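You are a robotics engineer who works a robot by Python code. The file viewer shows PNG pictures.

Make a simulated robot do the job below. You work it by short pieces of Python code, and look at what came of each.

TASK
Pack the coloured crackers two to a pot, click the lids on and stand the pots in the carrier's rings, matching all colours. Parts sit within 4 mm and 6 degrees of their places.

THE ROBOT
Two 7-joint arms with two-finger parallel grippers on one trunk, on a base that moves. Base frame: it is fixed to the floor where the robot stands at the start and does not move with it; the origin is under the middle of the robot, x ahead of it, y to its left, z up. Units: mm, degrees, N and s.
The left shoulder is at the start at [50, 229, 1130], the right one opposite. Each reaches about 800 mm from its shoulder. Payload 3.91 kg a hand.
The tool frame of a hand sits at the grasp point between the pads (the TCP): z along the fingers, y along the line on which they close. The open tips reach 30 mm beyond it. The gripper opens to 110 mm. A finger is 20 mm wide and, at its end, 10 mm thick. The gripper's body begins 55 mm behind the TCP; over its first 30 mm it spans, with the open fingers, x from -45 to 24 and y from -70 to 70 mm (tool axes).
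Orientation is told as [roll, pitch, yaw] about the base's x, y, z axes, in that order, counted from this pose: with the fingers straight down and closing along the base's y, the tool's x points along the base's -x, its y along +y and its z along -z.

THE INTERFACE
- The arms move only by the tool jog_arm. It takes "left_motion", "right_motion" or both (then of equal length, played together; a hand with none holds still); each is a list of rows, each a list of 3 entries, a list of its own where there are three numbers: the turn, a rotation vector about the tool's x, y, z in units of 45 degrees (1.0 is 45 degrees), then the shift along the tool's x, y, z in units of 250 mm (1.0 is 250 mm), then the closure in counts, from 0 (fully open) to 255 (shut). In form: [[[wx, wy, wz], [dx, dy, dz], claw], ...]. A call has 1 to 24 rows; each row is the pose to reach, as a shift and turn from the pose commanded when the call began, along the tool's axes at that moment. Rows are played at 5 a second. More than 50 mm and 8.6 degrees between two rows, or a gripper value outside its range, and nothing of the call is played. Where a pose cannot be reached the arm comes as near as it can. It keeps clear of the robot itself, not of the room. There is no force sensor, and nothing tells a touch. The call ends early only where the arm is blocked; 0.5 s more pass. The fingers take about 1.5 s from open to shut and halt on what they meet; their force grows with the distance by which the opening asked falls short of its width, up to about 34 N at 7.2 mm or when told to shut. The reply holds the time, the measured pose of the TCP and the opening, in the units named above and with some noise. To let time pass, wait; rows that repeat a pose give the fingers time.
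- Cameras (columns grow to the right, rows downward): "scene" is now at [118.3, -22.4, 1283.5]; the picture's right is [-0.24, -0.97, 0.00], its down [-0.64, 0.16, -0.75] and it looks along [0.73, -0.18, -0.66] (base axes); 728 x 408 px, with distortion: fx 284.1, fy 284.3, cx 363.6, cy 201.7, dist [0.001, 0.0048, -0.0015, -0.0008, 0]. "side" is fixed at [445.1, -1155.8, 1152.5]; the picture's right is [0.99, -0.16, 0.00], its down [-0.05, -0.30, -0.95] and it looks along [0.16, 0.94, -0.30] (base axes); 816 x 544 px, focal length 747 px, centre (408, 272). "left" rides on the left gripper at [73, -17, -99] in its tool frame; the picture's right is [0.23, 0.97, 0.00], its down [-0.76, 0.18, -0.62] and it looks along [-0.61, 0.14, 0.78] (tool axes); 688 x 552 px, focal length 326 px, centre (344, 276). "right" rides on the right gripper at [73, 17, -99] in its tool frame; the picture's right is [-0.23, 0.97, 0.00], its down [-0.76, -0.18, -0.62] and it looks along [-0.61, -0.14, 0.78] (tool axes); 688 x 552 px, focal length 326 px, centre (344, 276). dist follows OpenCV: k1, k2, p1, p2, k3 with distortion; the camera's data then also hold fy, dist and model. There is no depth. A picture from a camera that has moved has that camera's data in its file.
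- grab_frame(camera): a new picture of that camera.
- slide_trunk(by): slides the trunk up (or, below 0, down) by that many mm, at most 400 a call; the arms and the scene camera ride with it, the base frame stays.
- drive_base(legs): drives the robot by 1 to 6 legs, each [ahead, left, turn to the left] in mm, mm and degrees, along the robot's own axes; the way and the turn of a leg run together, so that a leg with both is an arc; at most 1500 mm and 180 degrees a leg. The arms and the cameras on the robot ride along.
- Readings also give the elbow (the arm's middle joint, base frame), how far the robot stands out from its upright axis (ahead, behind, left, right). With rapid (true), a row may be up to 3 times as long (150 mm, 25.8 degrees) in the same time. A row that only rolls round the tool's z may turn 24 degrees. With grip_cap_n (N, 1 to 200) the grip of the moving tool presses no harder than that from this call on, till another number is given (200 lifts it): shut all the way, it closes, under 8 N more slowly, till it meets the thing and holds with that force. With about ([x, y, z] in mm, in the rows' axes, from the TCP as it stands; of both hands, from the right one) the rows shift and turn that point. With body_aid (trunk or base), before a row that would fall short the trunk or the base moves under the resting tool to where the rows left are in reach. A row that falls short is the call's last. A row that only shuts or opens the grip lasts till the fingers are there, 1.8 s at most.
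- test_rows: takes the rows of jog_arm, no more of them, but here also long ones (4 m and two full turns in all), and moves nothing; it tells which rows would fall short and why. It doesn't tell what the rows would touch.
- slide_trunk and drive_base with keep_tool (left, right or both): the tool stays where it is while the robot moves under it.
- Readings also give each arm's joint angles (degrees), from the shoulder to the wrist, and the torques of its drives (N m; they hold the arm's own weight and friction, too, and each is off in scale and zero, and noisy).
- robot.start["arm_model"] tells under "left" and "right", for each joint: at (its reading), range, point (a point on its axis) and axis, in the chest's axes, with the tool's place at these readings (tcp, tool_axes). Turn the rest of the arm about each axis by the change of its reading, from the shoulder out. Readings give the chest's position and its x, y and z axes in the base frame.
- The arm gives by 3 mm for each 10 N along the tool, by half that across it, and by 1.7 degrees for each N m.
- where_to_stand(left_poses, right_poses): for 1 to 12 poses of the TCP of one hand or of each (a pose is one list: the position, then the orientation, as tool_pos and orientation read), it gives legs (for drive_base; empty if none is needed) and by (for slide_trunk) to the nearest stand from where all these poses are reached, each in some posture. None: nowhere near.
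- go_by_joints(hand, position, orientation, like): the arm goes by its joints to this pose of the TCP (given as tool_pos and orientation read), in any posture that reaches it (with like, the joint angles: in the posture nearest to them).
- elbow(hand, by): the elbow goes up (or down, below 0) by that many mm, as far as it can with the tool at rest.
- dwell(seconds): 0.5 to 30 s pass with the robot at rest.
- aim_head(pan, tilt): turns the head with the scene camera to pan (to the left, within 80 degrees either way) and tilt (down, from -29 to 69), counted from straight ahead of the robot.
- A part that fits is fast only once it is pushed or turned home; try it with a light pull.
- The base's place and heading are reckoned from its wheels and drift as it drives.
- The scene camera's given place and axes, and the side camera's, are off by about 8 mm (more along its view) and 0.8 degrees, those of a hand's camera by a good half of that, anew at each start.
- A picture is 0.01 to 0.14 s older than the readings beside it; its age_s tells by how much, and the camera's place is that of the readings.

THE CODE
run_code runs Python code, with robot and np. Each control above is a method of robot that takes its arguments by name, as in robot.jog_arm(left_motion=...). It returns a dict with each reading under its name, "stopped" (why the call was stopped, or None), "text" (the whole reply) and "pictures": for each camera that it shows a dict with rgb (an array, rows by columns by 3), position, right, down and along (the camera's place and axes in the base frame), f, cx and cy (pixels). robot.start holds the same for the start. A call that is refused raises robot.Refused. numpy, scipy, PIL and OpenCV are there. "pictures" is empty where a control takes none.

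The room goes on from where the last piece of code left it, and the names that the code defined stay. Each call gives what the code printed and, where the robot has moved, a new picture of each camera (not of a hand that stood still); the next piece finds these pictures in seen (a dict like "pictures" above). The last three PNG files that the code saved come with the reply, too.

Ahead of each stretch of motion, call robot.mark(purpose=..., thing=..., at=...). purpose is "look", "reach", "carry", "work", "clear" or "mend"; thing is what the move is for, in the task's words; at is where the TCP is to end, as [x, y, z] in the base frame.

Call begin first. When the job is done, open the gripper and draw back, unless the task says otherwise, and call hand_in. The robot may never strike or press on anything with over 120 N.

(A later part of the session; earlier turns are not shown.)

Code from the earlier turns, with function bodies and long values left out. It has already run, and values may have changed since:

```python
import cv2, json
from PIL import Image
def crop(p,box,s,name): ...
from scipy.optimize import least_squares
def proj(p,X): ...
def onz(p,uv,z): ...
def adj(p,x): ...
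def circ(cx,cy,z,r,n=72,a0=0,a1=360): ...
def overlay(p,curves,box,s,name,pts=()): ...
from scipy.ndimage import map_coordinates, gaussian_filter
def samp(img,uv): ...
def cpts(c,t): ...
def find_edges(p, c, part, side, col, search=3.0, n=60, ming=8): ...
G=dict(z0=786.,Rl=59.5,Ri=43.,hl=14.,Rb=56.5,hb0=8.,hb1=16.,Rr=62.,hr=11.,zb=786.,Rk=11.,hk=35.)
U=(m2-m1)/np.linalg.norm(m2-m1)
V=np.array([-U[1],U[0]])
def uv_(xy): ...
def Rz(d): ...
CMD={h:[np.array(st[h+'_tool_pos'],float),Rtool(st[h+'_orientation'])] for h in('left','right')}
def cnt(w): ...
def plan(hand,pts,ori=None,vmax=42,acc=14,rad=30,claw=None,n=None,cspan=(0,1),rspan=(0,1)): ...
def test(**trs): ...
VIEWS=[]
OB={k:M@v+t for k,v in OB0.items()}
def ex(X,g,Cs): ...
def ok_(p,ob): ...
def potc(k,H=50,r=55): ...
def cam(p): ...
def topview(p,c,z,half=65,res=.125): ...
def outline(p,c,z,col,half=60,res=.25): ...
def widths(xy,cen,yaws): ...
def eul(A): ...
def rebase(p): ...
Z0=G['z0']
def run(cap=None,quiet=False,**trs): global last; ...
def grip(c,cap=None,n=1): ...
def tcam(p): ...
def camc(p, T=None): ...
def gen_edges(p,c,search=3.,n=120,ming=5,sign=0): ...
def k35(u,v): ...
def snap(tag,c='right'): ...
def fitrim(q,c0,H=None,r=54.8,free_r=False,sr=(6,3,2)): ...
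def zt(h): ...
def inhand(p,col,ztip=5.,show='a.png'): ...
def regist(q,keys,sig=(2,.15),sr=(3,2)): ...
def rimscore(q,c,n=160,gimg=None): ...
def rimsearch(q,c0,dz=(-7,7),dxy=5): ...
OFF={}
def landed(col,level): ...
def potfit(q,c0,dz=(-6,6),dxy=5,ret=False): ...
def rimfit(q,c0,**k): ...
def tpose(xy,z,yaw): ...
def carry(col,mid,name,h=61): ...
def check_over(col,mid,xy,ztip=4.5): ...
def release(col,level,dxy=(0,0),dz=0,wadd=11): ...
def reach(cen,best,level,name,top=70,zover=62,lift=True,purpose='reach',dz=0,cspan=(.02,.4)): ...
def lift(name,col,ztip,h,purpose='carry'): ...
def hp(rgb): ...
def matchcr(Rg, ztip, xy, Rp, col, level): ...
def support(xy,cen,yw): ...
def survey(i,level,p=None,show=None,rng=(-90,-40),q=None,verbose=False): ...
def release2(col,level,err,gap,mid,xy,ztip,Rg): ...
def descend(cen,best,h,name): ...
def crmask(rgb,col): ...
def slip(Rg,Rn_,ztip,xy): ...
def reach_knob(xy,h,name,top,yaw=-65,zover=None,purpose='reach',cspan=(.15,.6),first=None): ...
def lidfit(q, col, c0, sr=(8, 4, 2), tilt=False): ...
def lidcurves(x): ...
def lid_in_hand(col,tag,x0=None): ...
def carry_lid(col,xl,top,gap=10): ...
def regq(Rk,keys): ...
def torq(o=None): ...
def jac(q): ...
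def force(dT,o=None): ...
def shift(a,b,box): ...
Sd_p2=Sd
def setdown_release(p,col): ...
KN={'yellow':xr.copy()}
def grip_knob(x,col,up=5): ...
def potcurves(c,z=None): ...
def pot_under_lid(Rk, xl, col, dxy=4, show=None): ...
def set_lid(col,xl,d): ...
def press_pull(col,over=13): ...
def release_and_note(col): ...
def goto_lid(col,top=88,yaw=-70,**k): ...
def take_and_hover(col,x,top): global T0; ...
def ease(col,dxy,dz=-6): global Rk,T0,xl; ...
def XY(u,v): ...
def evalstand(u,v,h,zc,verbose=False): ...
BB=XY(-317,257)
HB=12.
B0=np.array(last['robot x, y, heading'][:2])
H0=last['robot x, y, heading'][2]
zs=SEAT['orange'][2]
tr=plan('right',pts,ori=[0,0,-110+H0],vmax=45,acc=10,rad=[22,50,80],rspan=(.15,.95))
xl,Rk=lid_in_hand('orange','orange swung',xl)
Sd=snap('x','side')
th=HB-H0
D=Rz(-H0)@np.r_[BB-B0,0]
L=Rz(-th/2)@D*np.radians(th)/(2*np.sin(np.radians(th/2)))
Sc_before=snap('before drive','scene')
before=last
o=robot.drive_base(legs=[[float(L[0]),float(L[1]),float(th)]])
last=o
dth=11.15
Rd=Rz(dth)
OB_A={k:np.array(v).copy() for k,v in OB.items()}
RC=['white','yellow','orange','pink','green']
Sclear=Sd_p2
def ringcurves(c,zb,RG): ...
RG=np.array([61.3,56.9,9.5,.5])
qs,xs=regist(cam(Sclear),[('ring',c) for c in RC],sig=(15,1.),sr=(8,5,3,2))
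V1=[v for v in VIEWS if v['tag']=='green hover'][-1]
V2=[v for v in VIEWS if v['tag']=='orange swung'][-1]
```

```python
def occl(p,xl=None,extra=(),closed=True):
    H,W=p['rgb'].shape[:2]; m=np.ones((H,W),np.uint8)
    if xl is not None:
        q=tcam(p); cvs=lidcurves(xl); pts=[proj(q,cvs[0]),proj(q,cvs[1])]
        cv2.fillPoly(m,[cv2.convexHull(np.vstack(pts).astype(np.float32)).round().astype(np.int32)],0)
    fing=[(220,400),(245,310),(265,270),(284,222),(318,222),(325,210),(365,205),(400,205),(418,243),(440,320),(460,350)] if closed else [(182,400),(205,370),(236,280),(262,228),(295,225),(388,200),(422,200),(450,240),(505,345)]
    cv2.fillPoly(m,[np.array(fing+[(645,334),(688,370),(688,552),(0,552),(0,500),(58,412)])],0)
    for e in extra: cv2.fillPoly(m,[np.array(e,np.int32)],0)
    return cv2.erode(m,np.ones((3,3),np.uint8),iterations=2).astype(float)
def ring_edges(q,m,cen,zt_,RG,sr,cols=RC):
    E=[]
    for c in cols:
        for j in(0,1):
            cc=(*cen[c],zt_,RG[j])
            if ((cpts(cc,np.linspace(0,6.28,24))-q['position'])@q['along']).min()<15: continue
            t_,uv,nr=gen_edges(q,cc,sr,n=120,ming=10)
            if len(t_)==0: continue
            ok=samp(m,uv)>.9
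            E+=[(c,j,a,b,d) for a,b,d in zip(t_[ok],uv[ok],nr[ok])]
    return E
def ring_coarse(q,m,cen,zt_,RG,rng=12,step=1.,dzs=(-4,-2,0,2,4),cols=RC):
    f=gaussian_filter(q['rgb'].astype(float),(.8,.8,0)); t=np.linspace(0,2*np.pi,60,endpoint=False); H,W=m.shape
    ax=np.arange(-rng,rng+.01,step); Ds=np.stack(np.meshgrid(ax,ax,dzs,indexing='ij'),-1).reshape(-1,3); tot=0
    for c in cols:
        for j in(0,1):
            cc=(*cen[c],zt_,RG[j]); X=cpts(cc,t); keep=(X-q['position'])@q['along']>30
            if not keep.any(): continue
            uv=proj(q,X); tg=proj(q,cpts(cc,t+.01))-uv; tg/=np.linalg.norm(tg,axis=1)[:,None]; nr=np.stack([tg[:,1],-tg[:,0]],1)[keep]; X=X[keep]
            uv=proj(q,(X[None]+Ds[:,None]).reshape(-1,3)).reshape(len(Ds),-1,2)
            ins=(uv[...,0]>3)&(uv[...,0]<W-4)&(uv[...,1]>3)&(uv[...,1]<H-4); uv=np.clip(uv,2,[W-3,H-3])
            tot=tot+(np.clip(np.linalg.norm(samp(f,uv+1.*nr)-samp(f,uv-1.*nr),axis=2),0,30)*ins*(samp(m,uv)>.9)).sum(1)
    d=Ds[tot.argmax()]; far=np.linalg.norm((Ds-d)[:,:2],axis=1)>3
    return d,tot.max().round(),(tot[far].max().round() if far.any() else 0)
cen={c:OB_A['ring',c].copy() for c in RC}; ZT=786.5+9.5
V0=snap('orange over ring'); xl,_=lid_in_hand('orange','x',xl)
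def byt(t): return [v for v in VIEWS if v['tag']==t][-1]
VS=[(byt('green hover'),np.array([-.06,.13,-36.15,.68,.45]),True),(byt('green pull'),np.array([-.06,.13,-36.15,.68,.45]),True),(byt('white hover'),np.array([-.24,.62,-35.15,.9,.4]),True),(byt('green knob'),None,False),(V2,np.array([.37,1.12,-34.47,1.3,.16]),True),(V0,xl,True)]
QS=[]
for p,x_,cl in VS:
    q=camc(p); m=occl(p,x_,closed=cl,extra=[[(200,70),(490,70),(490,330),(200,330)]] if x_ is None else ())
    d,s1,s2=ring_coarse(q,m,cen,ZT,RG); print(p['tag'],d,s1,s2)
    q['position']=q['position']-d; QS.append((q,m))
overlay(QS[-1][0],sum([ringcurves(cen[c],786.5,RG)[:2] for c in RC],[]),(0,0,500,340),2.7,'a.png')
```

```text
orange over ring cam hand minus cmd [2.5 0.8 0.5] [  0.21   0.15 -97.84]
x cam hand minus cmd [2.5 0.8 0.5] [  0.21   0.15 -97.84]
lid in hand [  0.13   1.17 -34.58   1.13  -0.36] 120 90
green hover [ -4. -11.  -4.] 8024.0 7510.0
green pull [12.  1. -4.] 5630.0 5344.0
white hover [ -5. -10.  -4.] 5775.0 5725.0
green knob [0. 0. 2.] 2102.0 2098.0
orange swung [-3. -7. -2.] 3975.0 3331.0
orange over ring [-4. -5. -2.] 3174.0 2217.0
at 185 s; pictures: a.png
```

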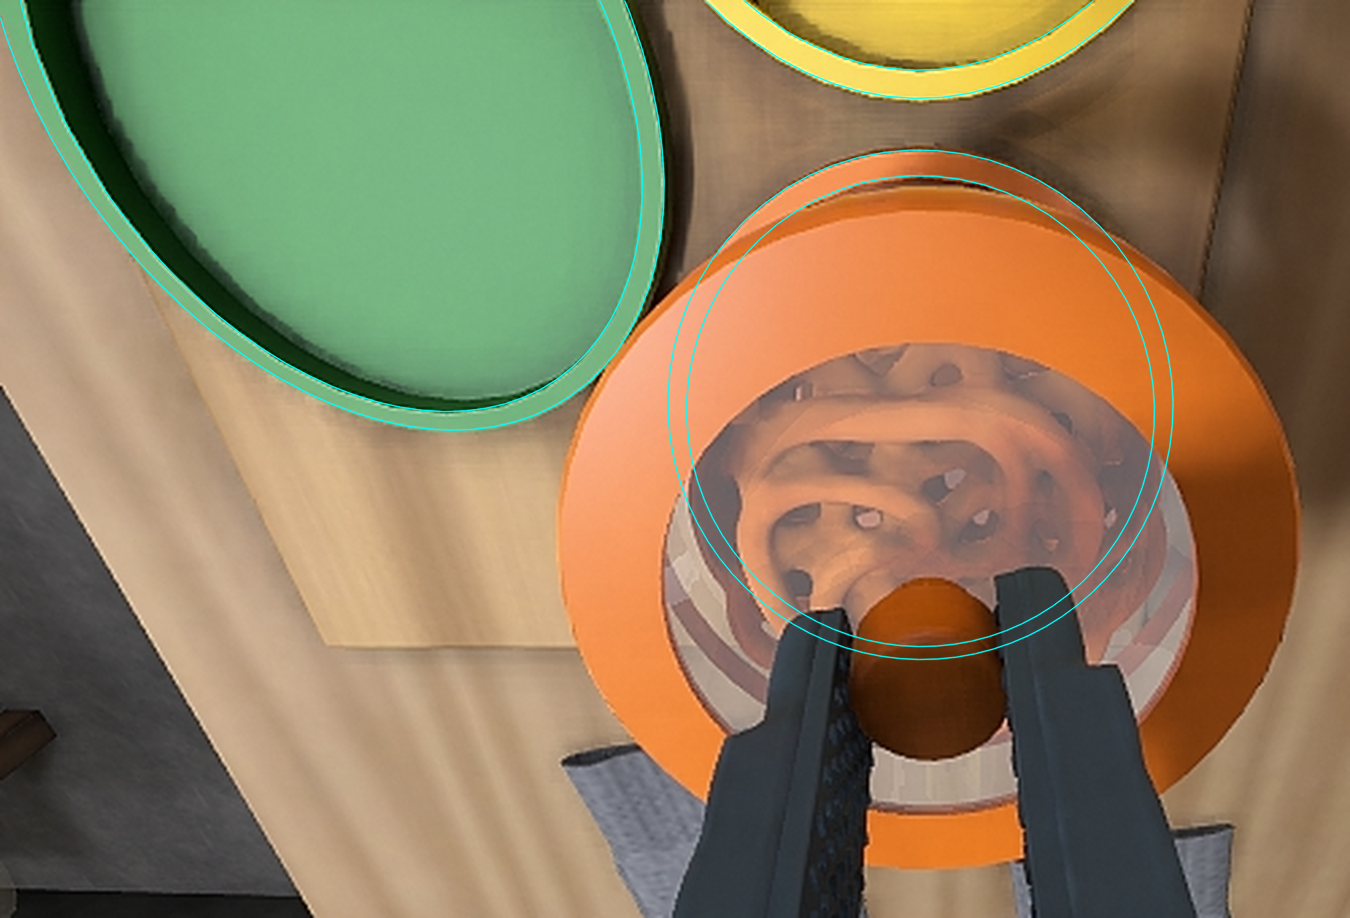

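```python
Q2=[(qs,np.ones(qs['rgb'].shape[:2]),10,1.),QS[4]+(5,.25),QS[5]+(5,.25)]
qg=camc(VS[0][0]); qg['position']=qg['position']-[-3,-7,-2.]; Q2.append((qg,QS[0][1],5,.5))
def unpack(x): return {c:cen0[c]+x[2*i:2*i+2] for i,c in enumerate(RC)},np.array([RG0[0]+x[10],RG0[1]+x[11]])
cen0={c:OB_A['ring',c].copy() for c in RC}; RG0=RG.copy(); x=np.zeros(12+6*len(Q2))
for sr in(2.5,1.5,1.2):
    ce,R_=unpack(x); EE=[]
    for k,(q,m,sp,sa) in enumerate(Q2):
        EE.append(ring_edges(adj(q,x[12+6*k:18+6*k]),m,ce,ZT,R_,sr))
    def res(x):
        ce,R_=unpack(x); out=[x[:10]/2,x[10:12]/.5]
        for k,(q,m,sp,sa) in enumerate(Q2):
            E=EE[k]; X=np.array([[ce[c][0]+R_[j]*np.cos(t),ce[c][1]+R_[j]*np.sin(t),ZT] for c,j,t,_,_ in E]); uv=np.array([e[3] for e in E]); nr=np.array([e[4] for e in E])
            out+=[((proj(adj(q,x[12+6*k:18+6*k]),X)-uv)*nr).sum(1)/.5,x[12+6*k:18+6*k]/np.repeat([sp,sa],3)*3]
        return np.concatenate(out)
    oo=least_squares(res,x,loss='soft_l1'); x=oo.x
    print(sr,[len(e) for e in EE],np.median(np.abs(oo.fun)).round(2))
print(x[:10].reshape(5,2).round(2),x[10:12].round(2)); print(x[12:].reshape(-1,6).round(2))
cen,R_=unpack(x); RG[:2]=R_; print(RG,{c:uv_(cen[c]).round(1).tolist() for c in RC})
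print(cpts((0,0,0,1),np.array([0,1.])))
def ringreg(p,xl,d0,cols=RC,extra=(),srs=(3,2,1.3),closed=True,show=None,rot=0.,box=(0,0,688,400)):
    # where the rings are in the commanded frame: shift d (and a small turn) of the fitted layout
    q0=camc(p); m=occl(p,xl,extra,closed); x=np.r_[d0,rot]
    c0=np.mean([cen[c] for c in RC],0)
    def cs(x): return {c:c0+(Rz(x[3])@np.r_[cen[c]-c0,0])[:2]+x[:2] for c in RC}
    for sr in srs:
        E=ring_edges(q0,m,cs(x),ZT+x[2],RG,sr,cols); uv=np.array([e[3] for e in E]); nr=np.array([e[4] for e in E])
        def res(x):
            ce=cs(x); X=np.array([[ce[c][0]+RG[j]*np.cos(t),ce[c][1]+RG[j]*np.sin(t),ZT+x[2]] for c,j,t,_,_ in E])
            return np.r_[((proj(q0,X)-uv)*nr).sum(1)/.5,(x[3]-rot)/.1,(x[2]-d0[2])/.7]
        oo=least_squares(res,x,loss='soft_l1'); x=oo.x
    print('rings shift',x.round(2),len(E),'inliers',(np.abs(oo.fun)<1.5).sum(),{c:sum(e[0]==c for e in E) for c in cols})
    ce=cs(x)
    if show: overlay(q0,[circ(*ce[c],ZT+x[2],r) for c in cols for r in RG[:2] if (np.r_[ce[c],ZT]-q0['position'])@q0['along']>60],box,2,show)
    return ce,x
ce,xr_=ringreg(V0,xl,np.array([-4,-5,-2.]),cols=['orange','yellow','green'],show='a.png')
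print('orange ring minus lid',ce['orange']-(V0['cmd'][:2]+xl[:2]))
Sd=snap('x','side'); crop(Sd,(390,340,580,540),5,'b.png')
```

```text
2.5 [991, 263, 207, 428] 0.29
1.5 [1042, 267, 207, 514] 0.21
1.2 [1052, 267, 207, 532] 0.18
[[ 0.24 -1.17]
 [ 0.17 -0.54]
 [ 0.31  0.37]
 [-1.29  3.85]
 [ 0.02 -0.48]] [-0.25 -0.6 ]
[[-0.26 -1.52 -1.49  0.07 -0.    0.07]
 [ 0.86  0.34  1.65  0.04 -0.01 -0.  ]
 [-0.1  -0.36  0.03  0.01 -0.03 -0.  ]
 [ 0.36 -0.67 -1.1   0.02  0.07 -0.05]]
[61.05050903 56.30453154  9.5         0.5       ] {'white': [219.0, -71.7], 'yellow': [224.7, -201.7], 'orange': [230.5, -331.7], 'pink': [108.9, -142.4], 'green': [114.4, -271.7]}
[[1.         0.         0.        ]
 [0.54030231 0.84147098 0.        ]]
rings shift [-4.04 -5.2  -1.68 -0.01] 207 inliers 209 {'orange': 29, 'yellow': 46, 'green': 132}
orange ring minus lid [-3.03315267 -3.69310368]
at 185 s; pictures: a.png, b.png
```

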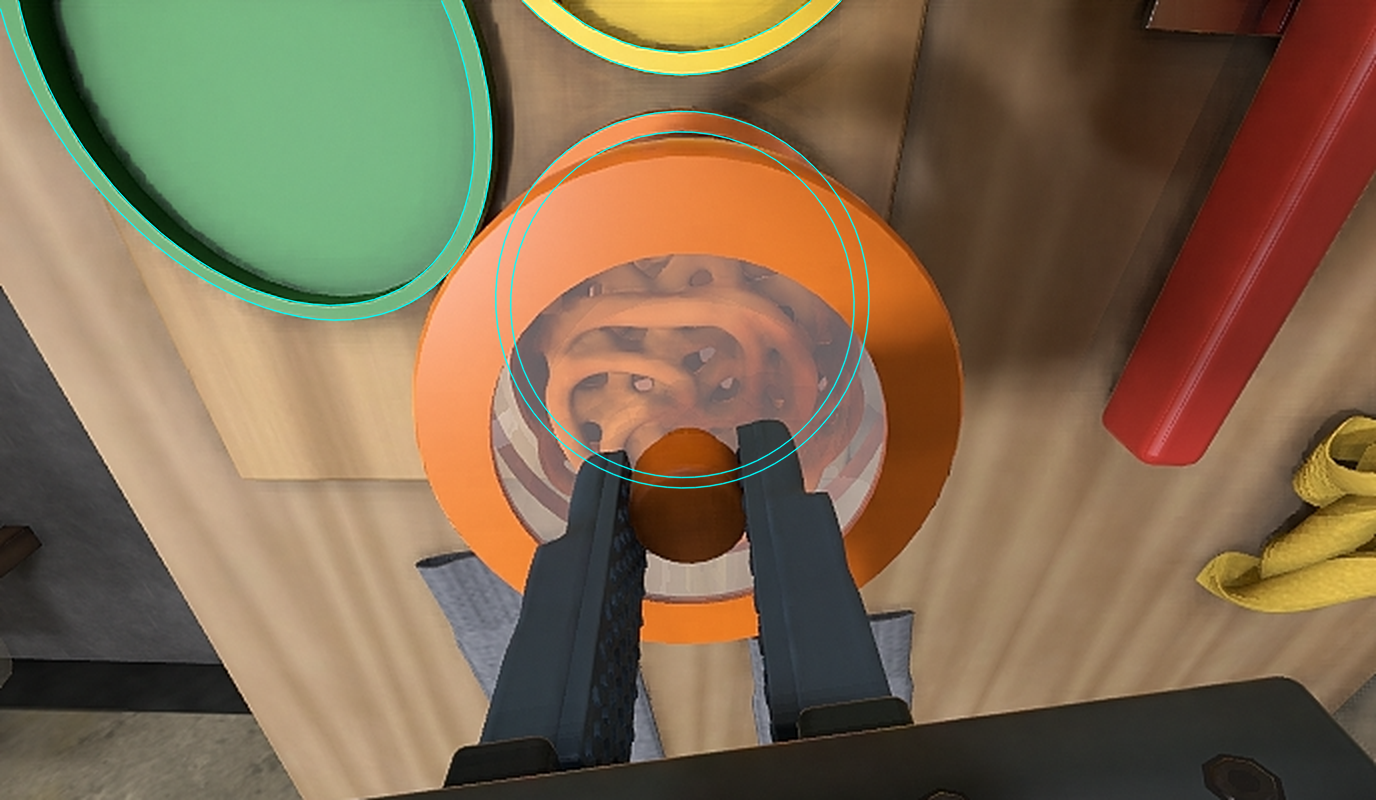

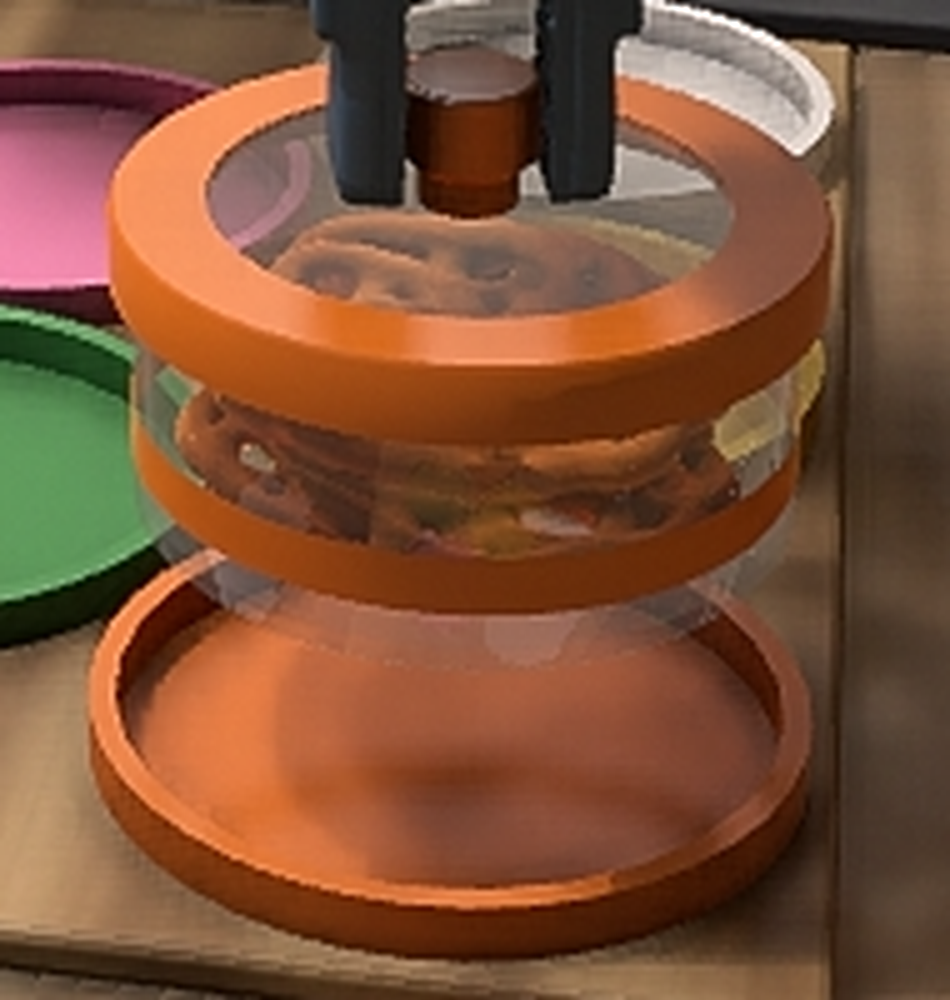

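```python
def band_off(Rk,xl,col):
    # offset of the held pot's band from the lid's centre
    sv=OFF[col].copy(); OFF[col]=np.array([0,0,Rk['cmd'][2]+xl[2]-55.06-Z0]); 
    try: d=pot_under_lid(Rk,xl,col,dxy=2.4)
    finally: OFF[col]=sv
    return d
bo=band_off(V0,xl,'orange')
def potbot(p,xl): return p+xl[:3]-[0,0,55.06]
HOFF=np.array([.3,.3])
tgt=np.r_[ce['orange']-xl[:2]-HOFF,ZT+xr_[2]+5+55.06-xl[2]]
p=CMD['right'][0]; print(tgt-p)
o=run(right=plan('right',[np.r_[tgt[:2],p[2]-18],tgt],vmax=10,acc=4,rad=8)); T0=torq()
def measure_ring(col,cols,d0,extra=()):
    global xl,Rk
    xl_,Rk=lid_in_hand(col,col+' over ring',xl)
    if np.abs(xl_-xl)[:3].max()<1.2: xl=xl_
    ce,xr=ringreg(Rk,xl,d0,cols=cols,show='a.png',extra=extra)
    d=ce[col]-(Rk['cmd'][:2]+xl[:2]); gap=potbot(Rk['cmd'],xl)[2]-(ZT+xr[2]); print('ring minus lid',d.round(2),'gap',gap.round(1))
    Sd=snap('x','side'); u,v=proj(qs,np.r_[cen[col],ZT+30][None])[0]; crop(Sd,(int(u-90),int(v-85),int(u+90),min(544,int(v+85))),5,'b.png')
    return ce,xr,d,gap
ce,xr_,d,gap=measure_ring('orange',['orange','yellow','green'],xr_[:3])
```

```text
pot minus lid [ 1.84  2.3  -0.43] score 250.0 second 134.0
[ -3.33315267  -3.99310368 -31.3177447 ]
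right 5 rows t 185.8 at [ 601.9 -614.2  890.6] err [-0.7 -2.   1.6] [0.2, 0.2, -97.9] w 22.5 q [98, 101, -134, 39, -60, 67, -138] chest z 1210.4
orange over ring cam hand minus cmd [1.8 0.5 0.1] [  0.18   0.26 -97.92]
lid in hand [  0.14   1.22 -34.63   1.26  -0.25] 118 90
rings shift [-3.68 -4.7  -1.25 -0.04] 195 inliers 197 {'orange': 52, 'yellow': 30, 'green': 113}
ring minus lid [0.58 0.75] gap 4.5
at 186 s; pictures: scene, right, side, a.png, b.png
```

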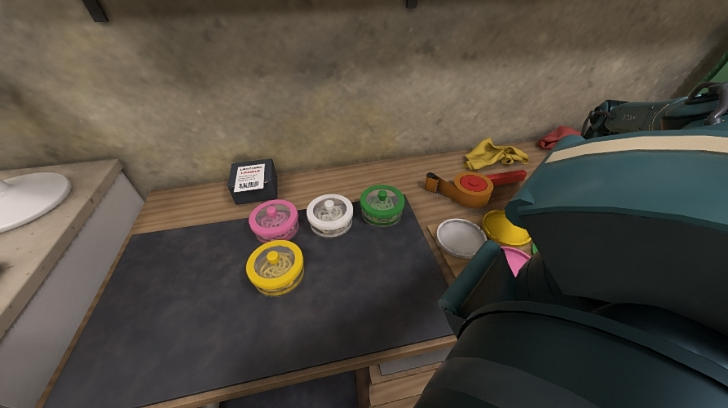

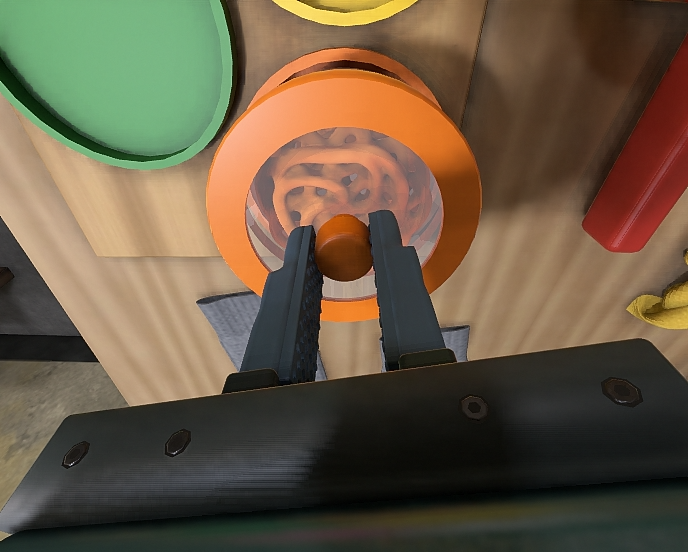

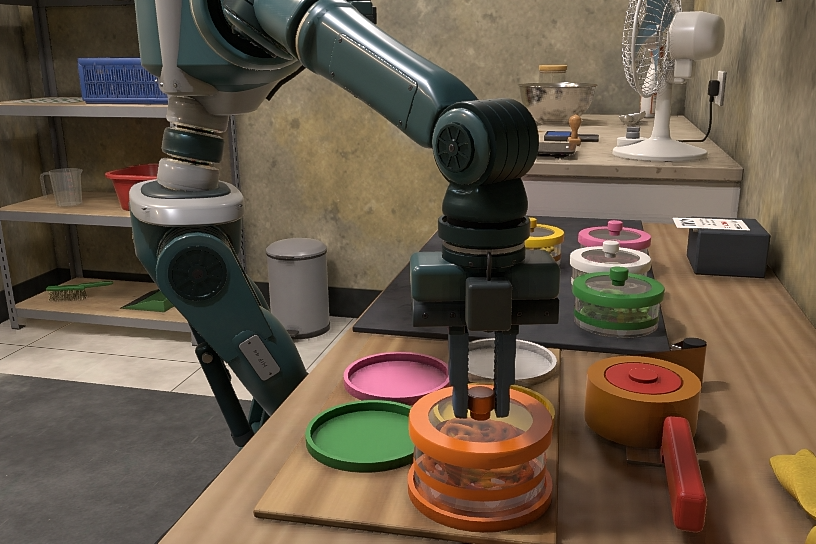

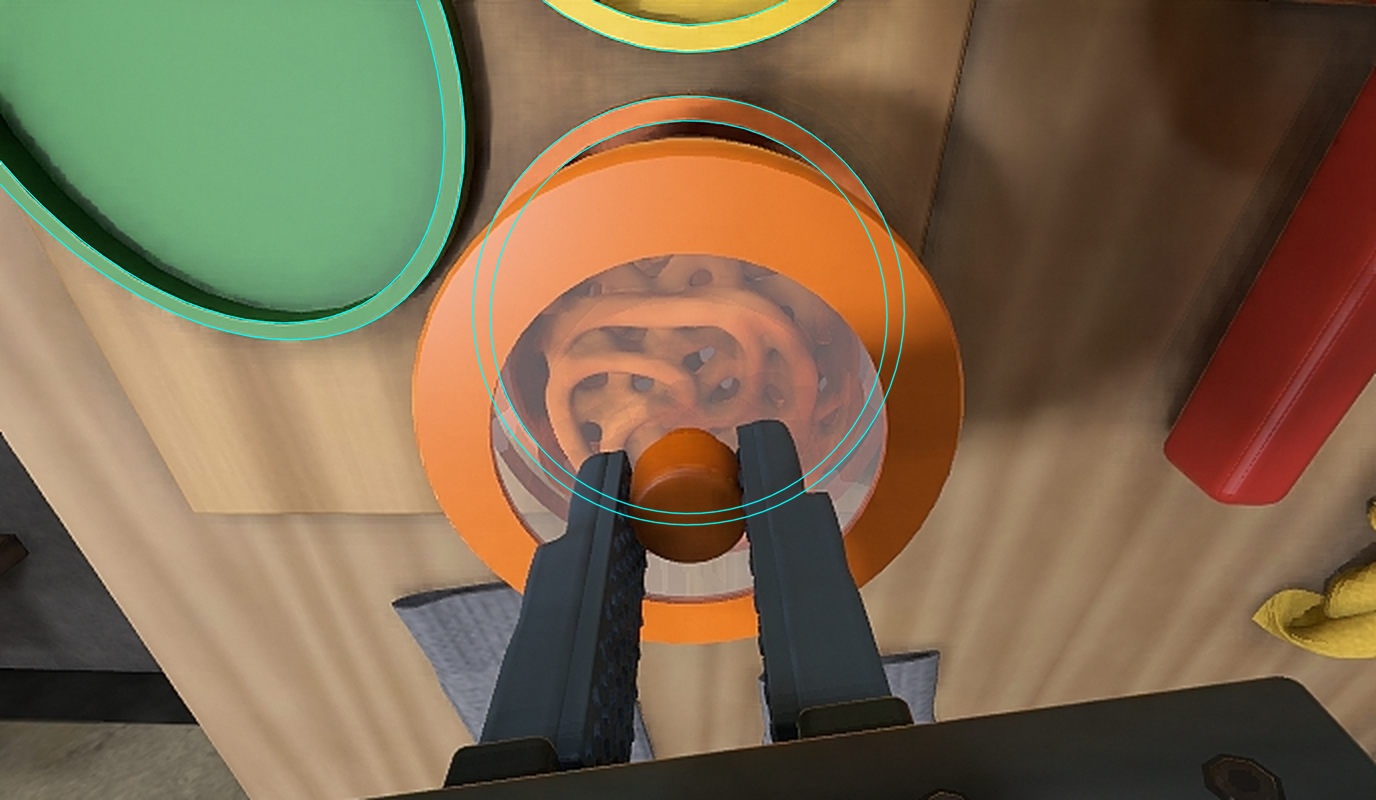

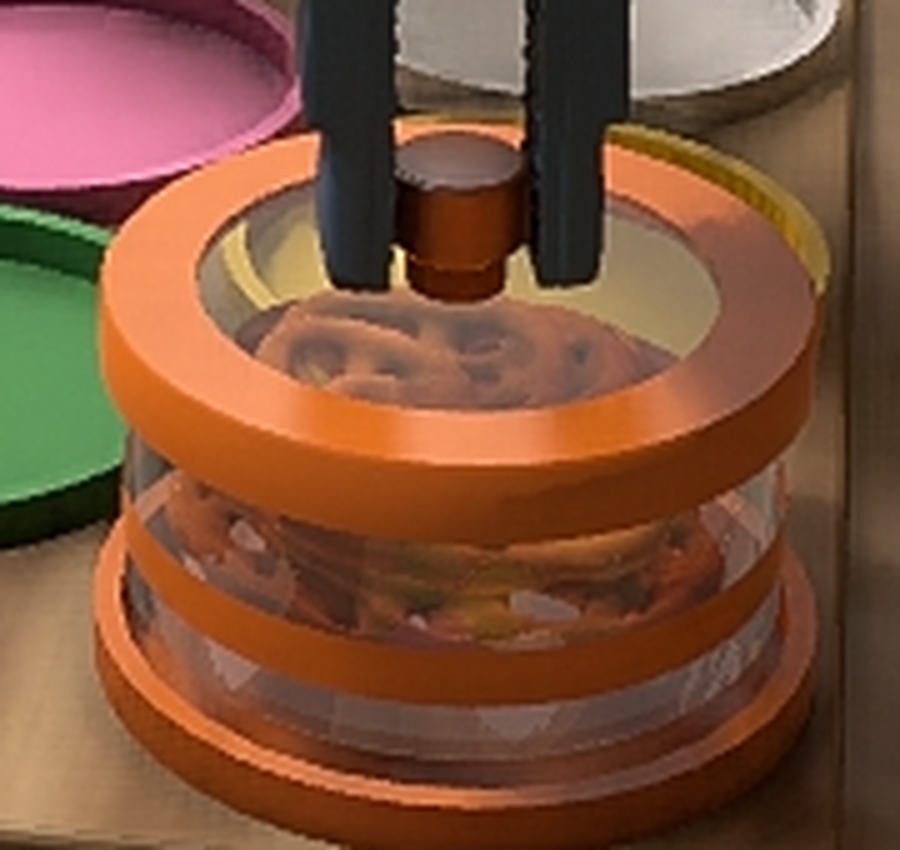

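```python
def lower_in(col,d,gap,depth=9.8):
    p=CMD['right'][0].copy(); e0=last['right_tool_pos'][2]-p[2]; tgt=p+np.r_[d,-gap-depth]
    o=run(right=plan('right',[np.r_[tgt[:2],p[2]-min(4,gap)],tgt],vmax=5,acc=3,rad=2))
    print('give',round(o['right_tool_pos'][2]-tgt[2]-e0,1),'force',force(torq()-T0)[1].round(1))
ce0=ce
lower_in('orange',d-HOFF,gap)
ce,xr_,d,gap=measure_ring('orange',['orange','yellow','green'],xr_[:3])
```

```text
right 4 rows t 186.9 at [ 603.7 -612.   877.6] err [ 0.8 -0.2  3. ] [0.2, 0.1, -97.9] w 22.5 q [102, 99, -144, 37, -54, 64, -140] chest z 1211.7
give 1.3 force -1.1
orange over ring cam hand minus cmd [3.2 1.9 2.2] [  0.28   0.11 -97.93]
lid in hand [  0.21   1.04 -34.76   0.94  -0.13] 111 88
rings shift [-4.08 -5.74 -2.93 -0.07] 170 inliers 169 {'orange': 30, 'yellow': 33, 'green': 107}
ring minus lid [-0.23 -0.56] gap -8.3
at 187 s; pictures: scene, right, side, a.png, b.png
```

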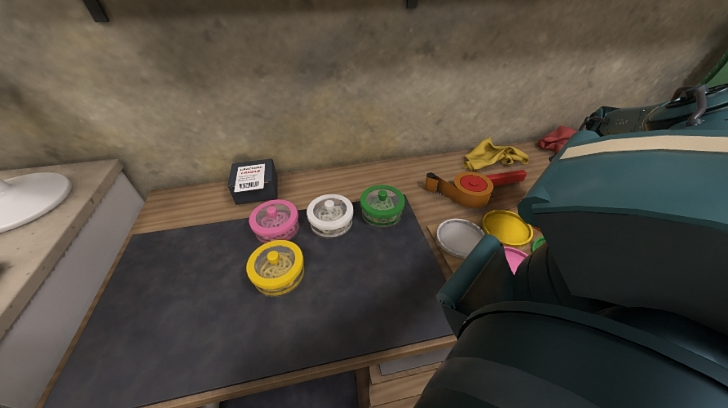

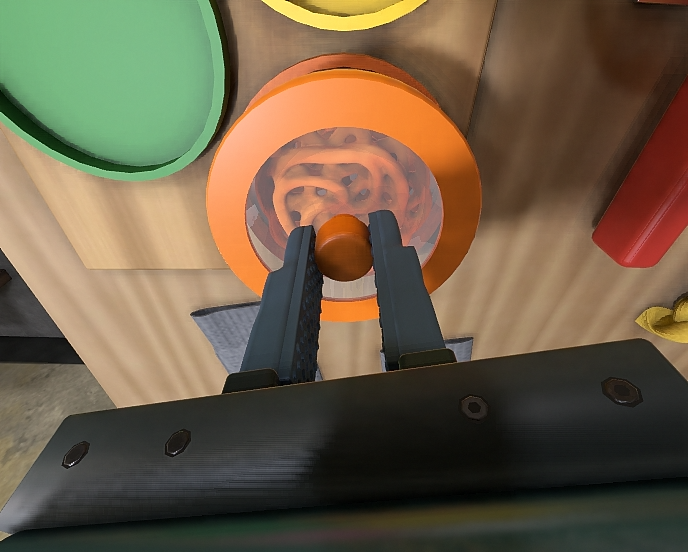

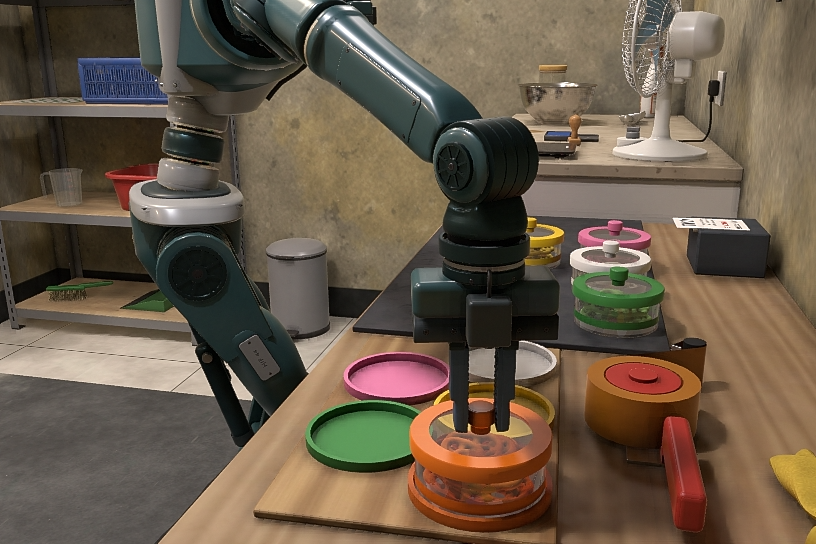

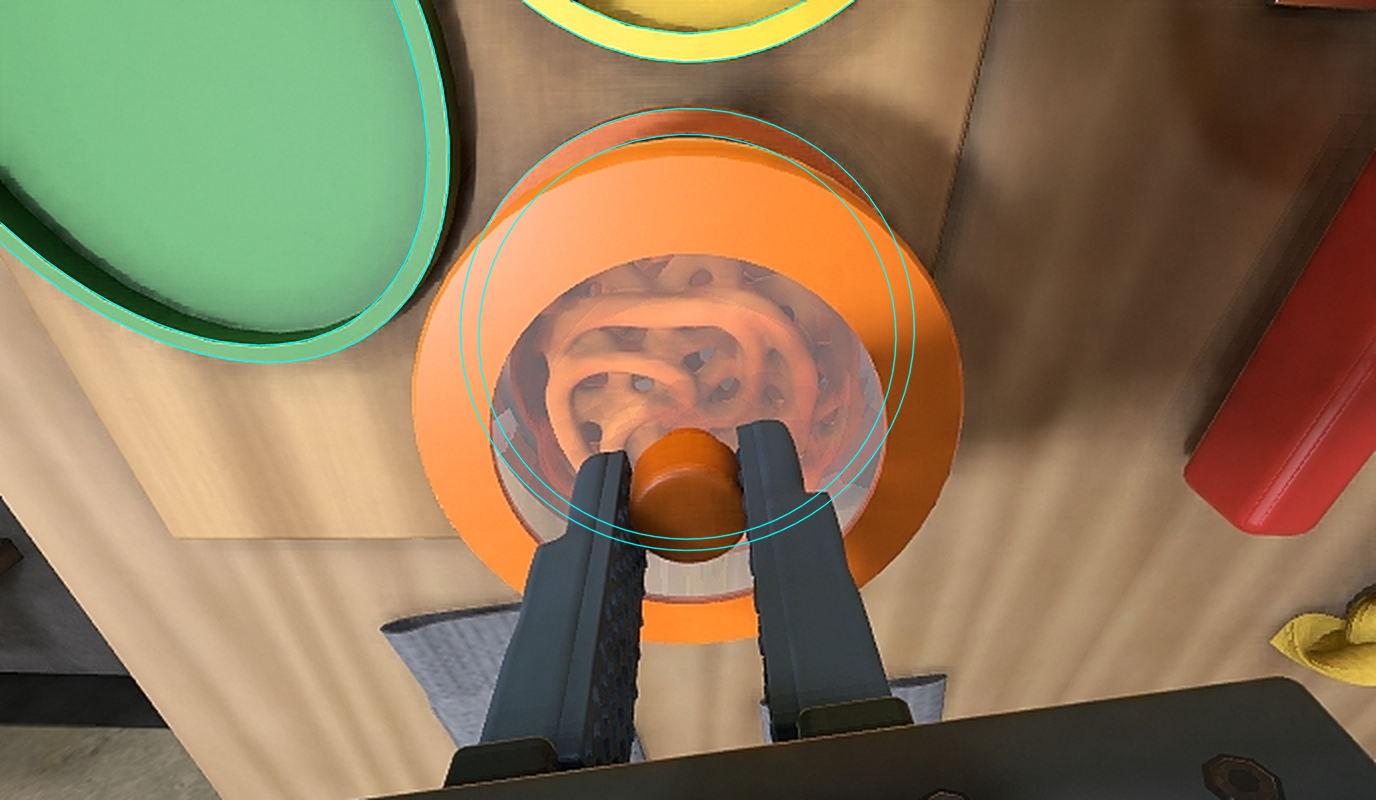

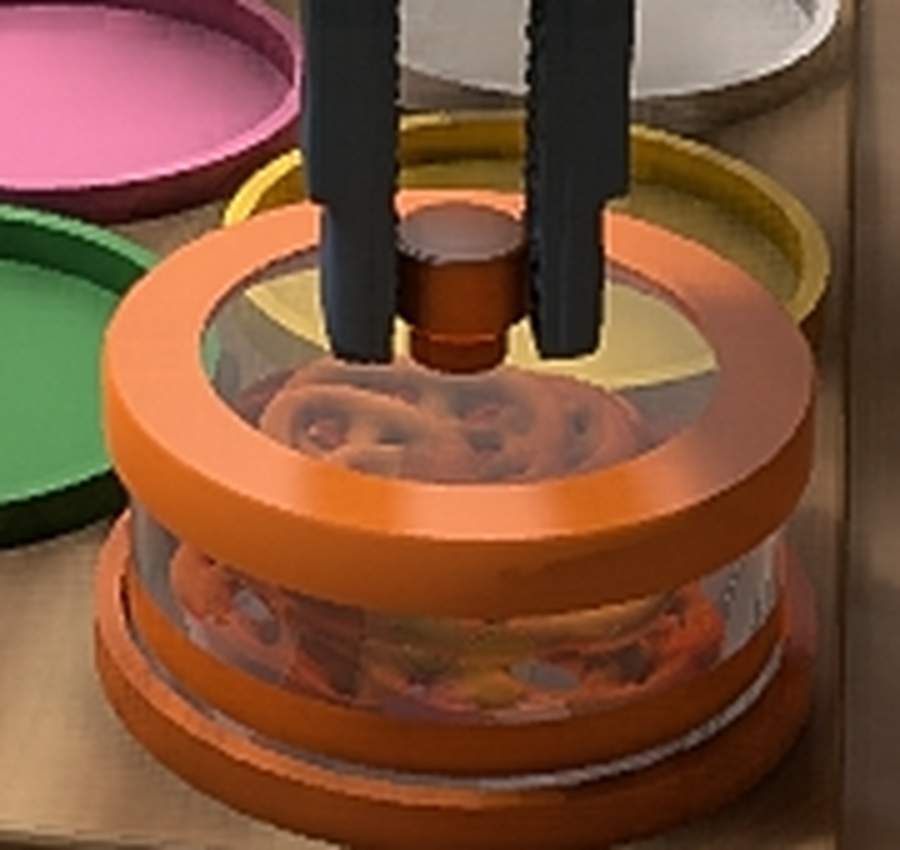

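```python
REST=['green','yellow','pink','white']
Sc=snap('B','scene')
def scenefit(S,init):
    q=cam(S); out={}
    for c in REST:
        x=np.r_[init[c],Z0+55.06]
        for sr in(4,2.5,1.5):
            E=[]
            for cc,part,side in [((*x,G['Rl']),'far','in'),((x[0],x[1],x[2]-G['hl'],G['Rl']),'near','in'),((*x,G['Ri']),'all','out')]:
                t_,uv,nr=find_edges(q,cc,part,side,c,sr,n=40)
                if len(t_)>3: E.append((cpts(cc,t_),uv,nr))
            X,uv,nr=[np.concatenate([e[i] for e in E]) for i in range(3)]
            d=least_squares(lambda d:((proj(q,X+np.r_[d,0])-uv)*nr).sum(1)/.5,[0,0],loss='cauchy').x; x[:2]+=d
        out[c]=x[:2]
    return out
fa=scenefit(Sc_before,{c:KN[c][:2] for c in REST}); fb=scenefit(Sc,{c:KN[c][:2] for c in REST})
for c in REST: print(c,KN[c][:2].round(1),'before',(fa[c]-KN[c][:2]).round(1),'after',(fb[c]-KN[c][:2]).round(1),'drift',(fb[c]-fa[c]).round(1))
overlay(cam(Sc),[circ(*fb[c],Z0+55.06,r) for c in REST for r in(G['Rl'],G['Ri'])],(230,150,550,310),4.5,'a.png')
for px,z in[((427,187),782),((440,191),782),((455,197),782),((430,174),830),((474,183),840)]:
    P_=onz(cam(Sc),np.array([px],float),z)[0]; print(px,P_.round(),uv_(P_).round())
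```

```text
green [ 885.3 -260.1] before [0.8 3.1] after [-0.4  1.6] drift [-1.1 -1.5]
yellow [863.2  47.9] before [1.  1.8] after [0.6 0.6] drift [-0.5 -1.1]
pink [995.9  -1.9] before [1.2 1.2] after [ 0.9 -0. ] drift [-0.3 -1.2]
white [ 932.3 -128.8] before [1.5 2.5] after [0.5 1.5] drift [-1.1 -1.1]
(427, 187) [ 897. -446.  782.] [433. -70.]
(440, 191) [ 860. -464.  782.] [ 406. -102.]
(455, 197) [ 815. -480.  782.] [ 371. -134.]
(430, 174) [ 897. -449.  830.] [435. -73.]
(474, 183) [ 787. -508.  840.] [ 357. -171.]
at 187 s; pictures: a.png
```

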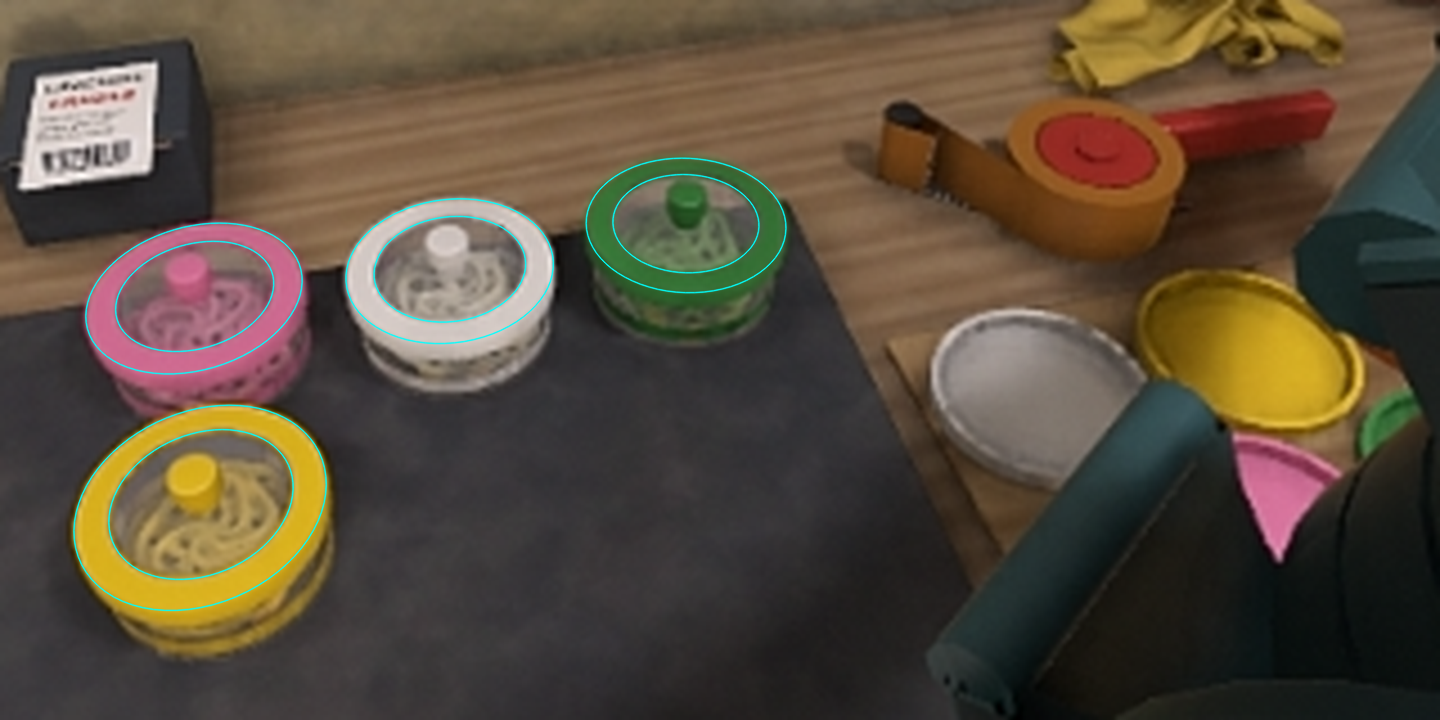

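```python
PK={c:KN[c][:2]+(fb[c]-fa[c])*.7 for c in REST}
RINGS={}
def let_go(col):
    p,A=CMD['right']; robot.mark(purpose='clear',thing=col+' pot',at=(p+[0,0,30]).tolist()); grip(cnt(42),cap=200)
    Rk=snap(col+' stood'); x,n,ni=lidfit(camc(Rk),col,np.r_[p[:2]+xl[:2],p[2]+xl[2]],tilt=True)
    print('lid after release',np.round(x,2).tolist(),'minus ring',(x[:2]-ce[col]).round(2),'top above ring top',round(x[2]-ZT-xr_[2],1)); RINGS[col]=Rk
def goto_pot(col,top=90,zover=None,yaw=-98.15):
    reach_knob(PK[col],59,col+' pot',top,yaw=yaw,zover=zover)
    Rk=snap(col+' pot knob'); x,n,ni=lidfit(camc(Rk),col,np.r_[PK[col],Z0+54]); print(np.round(x,2).tolist(),n,ni,'d',(x[:2]-PK[col]).round(2),x[2]-Z0)
    overlay(camc(Rk),lidcurves(x),(170,30,520,380),2,'a.png'); return x
let_go('orange')
col='green'; x=goto_pot(col)
Sd=snap('x','side'); crop(Sd,(290,325,580,544),4,'b.png')
```

```text
right 1 rows t 187.7 at [ 603.4 -613.1  876.8] err [ 0.5 -1.3  2.2] [0.1, 0.1, -97.9] w 42.0 q [102, 99, -145, 37, -54, 64, -140] chest z 1210.5
orange stood cam hand minus cmd [3.6 0.5 0.4] [ 8.000e-02 -4.000e-02 -9.794e+01]
lid after release [603.56, -610.41, 841.06, 0.48, 0.06] minus ring [0.66 0.86] top above ring top 48.0
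right 15 rows t 191.1 at [ 884.8 -261.3  878.9] err [ 0.3 -0.1  3.3] [0.1, 0.1, -98.0] w 42.0 q [84, 70, -108, 75, -86, 66, -66] chest z 1210.5
green pot knob cam hand minus cmd [1.7 1.6 2.2] [ 4.0e-02  1.0e-02 -9.8e+01]
[884.7, -260.86, 838.24, 0.01, -0.0] 140 102 d [0.21 0.31] 51.611357565621006
at 191 s; pictures: scene, right, side, a.png, b.png
```

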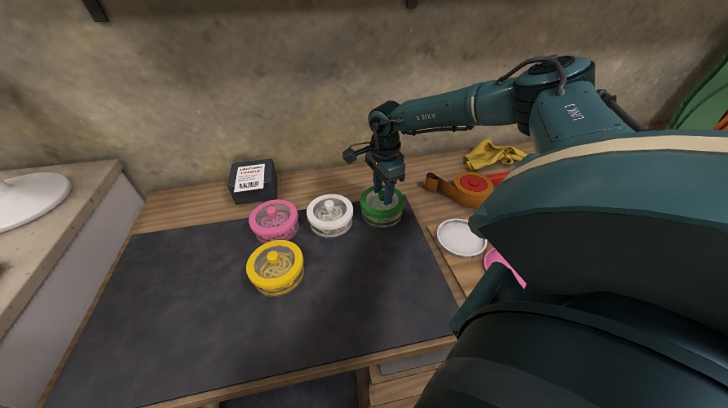

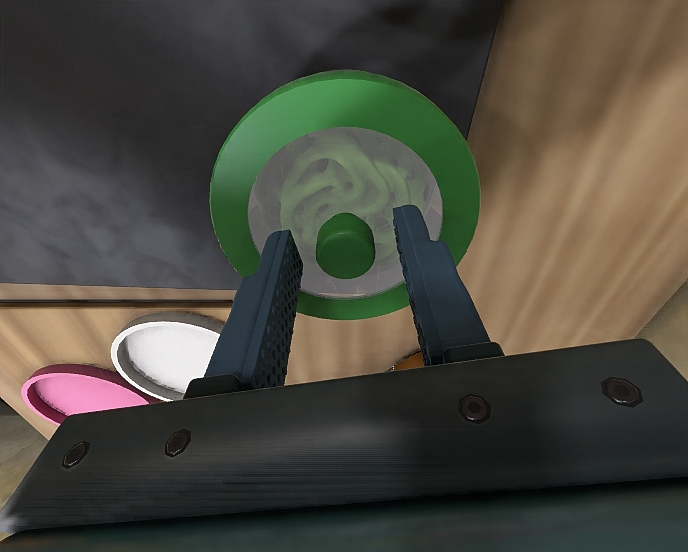

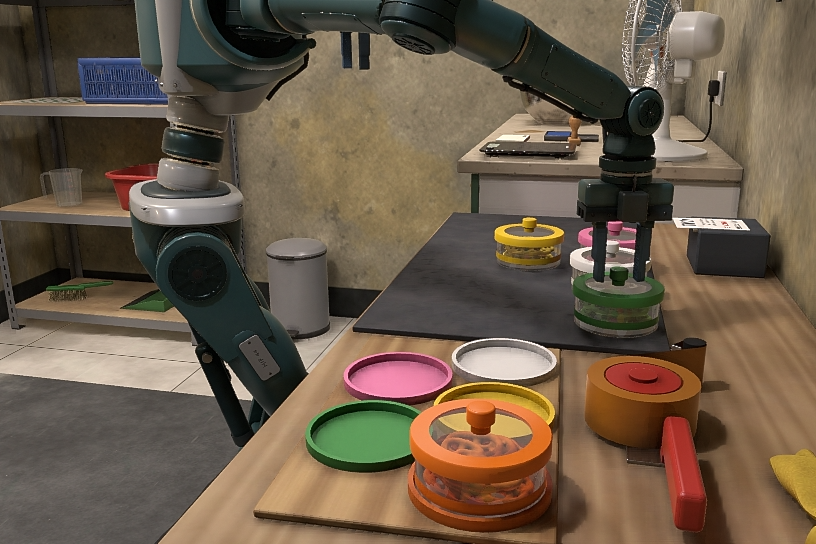

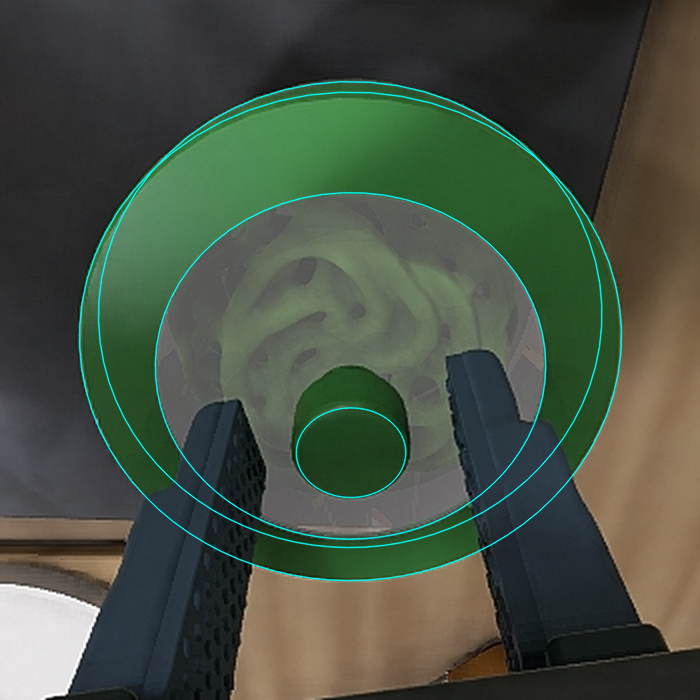

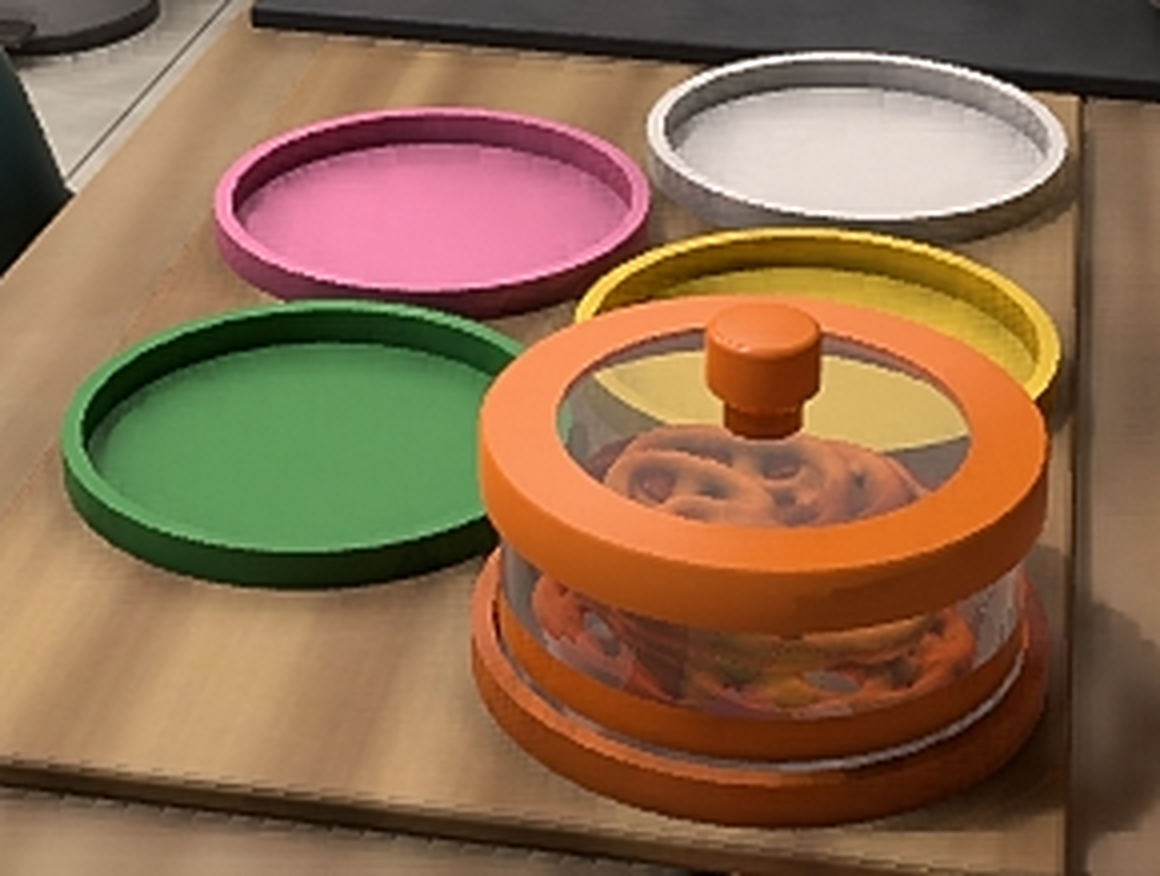

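```python
RS=np.array([-3.8,-5.0,-1.4])
def grip_pot(col,x):
    p=CMD['right'][0]; x=x.copy(); x[:2]=p[:2]+.7*(x[:2]-p[:2]); x[2]=max(x[2],Z0+53)
    xl,Rk=grip_knob(x,col)
    assert abs(last['right_gripper_width']-22.4)<1.5 and np.abs(xl[:2]).max()<2.5
    return xl
def pot_path(col,xl,via=(),top=30,gap=6,yaw=None,xy=None,vmax=36):
    p=CMD['right'][0]; zb=55.06-xl[2]; c=(cen[col]+RS[:2] if xy is None else xy)-xl[:2]
    tgt=np.r_[c,ZT+RS[2]+gap+zb]; zc=Z0+top+zb
    pts=[np.r_[p[:2],zc]]+[np.r_[v,zc] for v in via]+[np.r_[c,zc],tgt]
    tr=plan('right',pts,ori=None if yaw is None else [0,0,yaw],rad=[16]+[80]*len(via)+[12],vmax=vmax,acc=8)
    print(len(tr),test(right=tr)['text'])
    return tr
def clearance(tr,others):
    P_=np.array([t[0][:2] for t in tr]); P_=np.vstack([P_[:-1]+(P_[1:]-P_[:-1])*f for f in np.linspace(0,1,6)])
    return {k:round(np.linalg.norm(P_-v,axis=1).min()-2*G['Rl'],1) for k,v in others.items()}
WH={c:PK[c].copy() for c in REST}; WH['orange']=cen['orange']+RS[:2]
xl=grip_pot(col,x)
tr=pot_path(col,xl,via=[cen['green']+RS[:2]+V*130+U*25]); print(clearance(tr,{k:v for k,v in WH.items() if k!=col}))
```

```text
right 2 rows t 191.9 at [ 883.4 -260.6  878.8] err [-1.2  0.4  4.2] [0.2, 0.1, -97.9] w 22.3 q [84, 70, -108, 75, -86, 66, -66] chest z 1210.5
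lid gripped cam hand minus cmd [0.1 1.6 3.5] [  0.18   0.12 -98.05]
lid in hand [ 3.000e-02  2.700e-01 -3.642e+01  7.900e-01 -3.800e-01] 138 103
18 every row is in reach
{'yellow': np.float64(192.3), 'pink': np.float64(164.4), 'white': np.float64(22.9), 'orange': np.float64(14.0)}
at 192 s; pictures: scene, right, side
```

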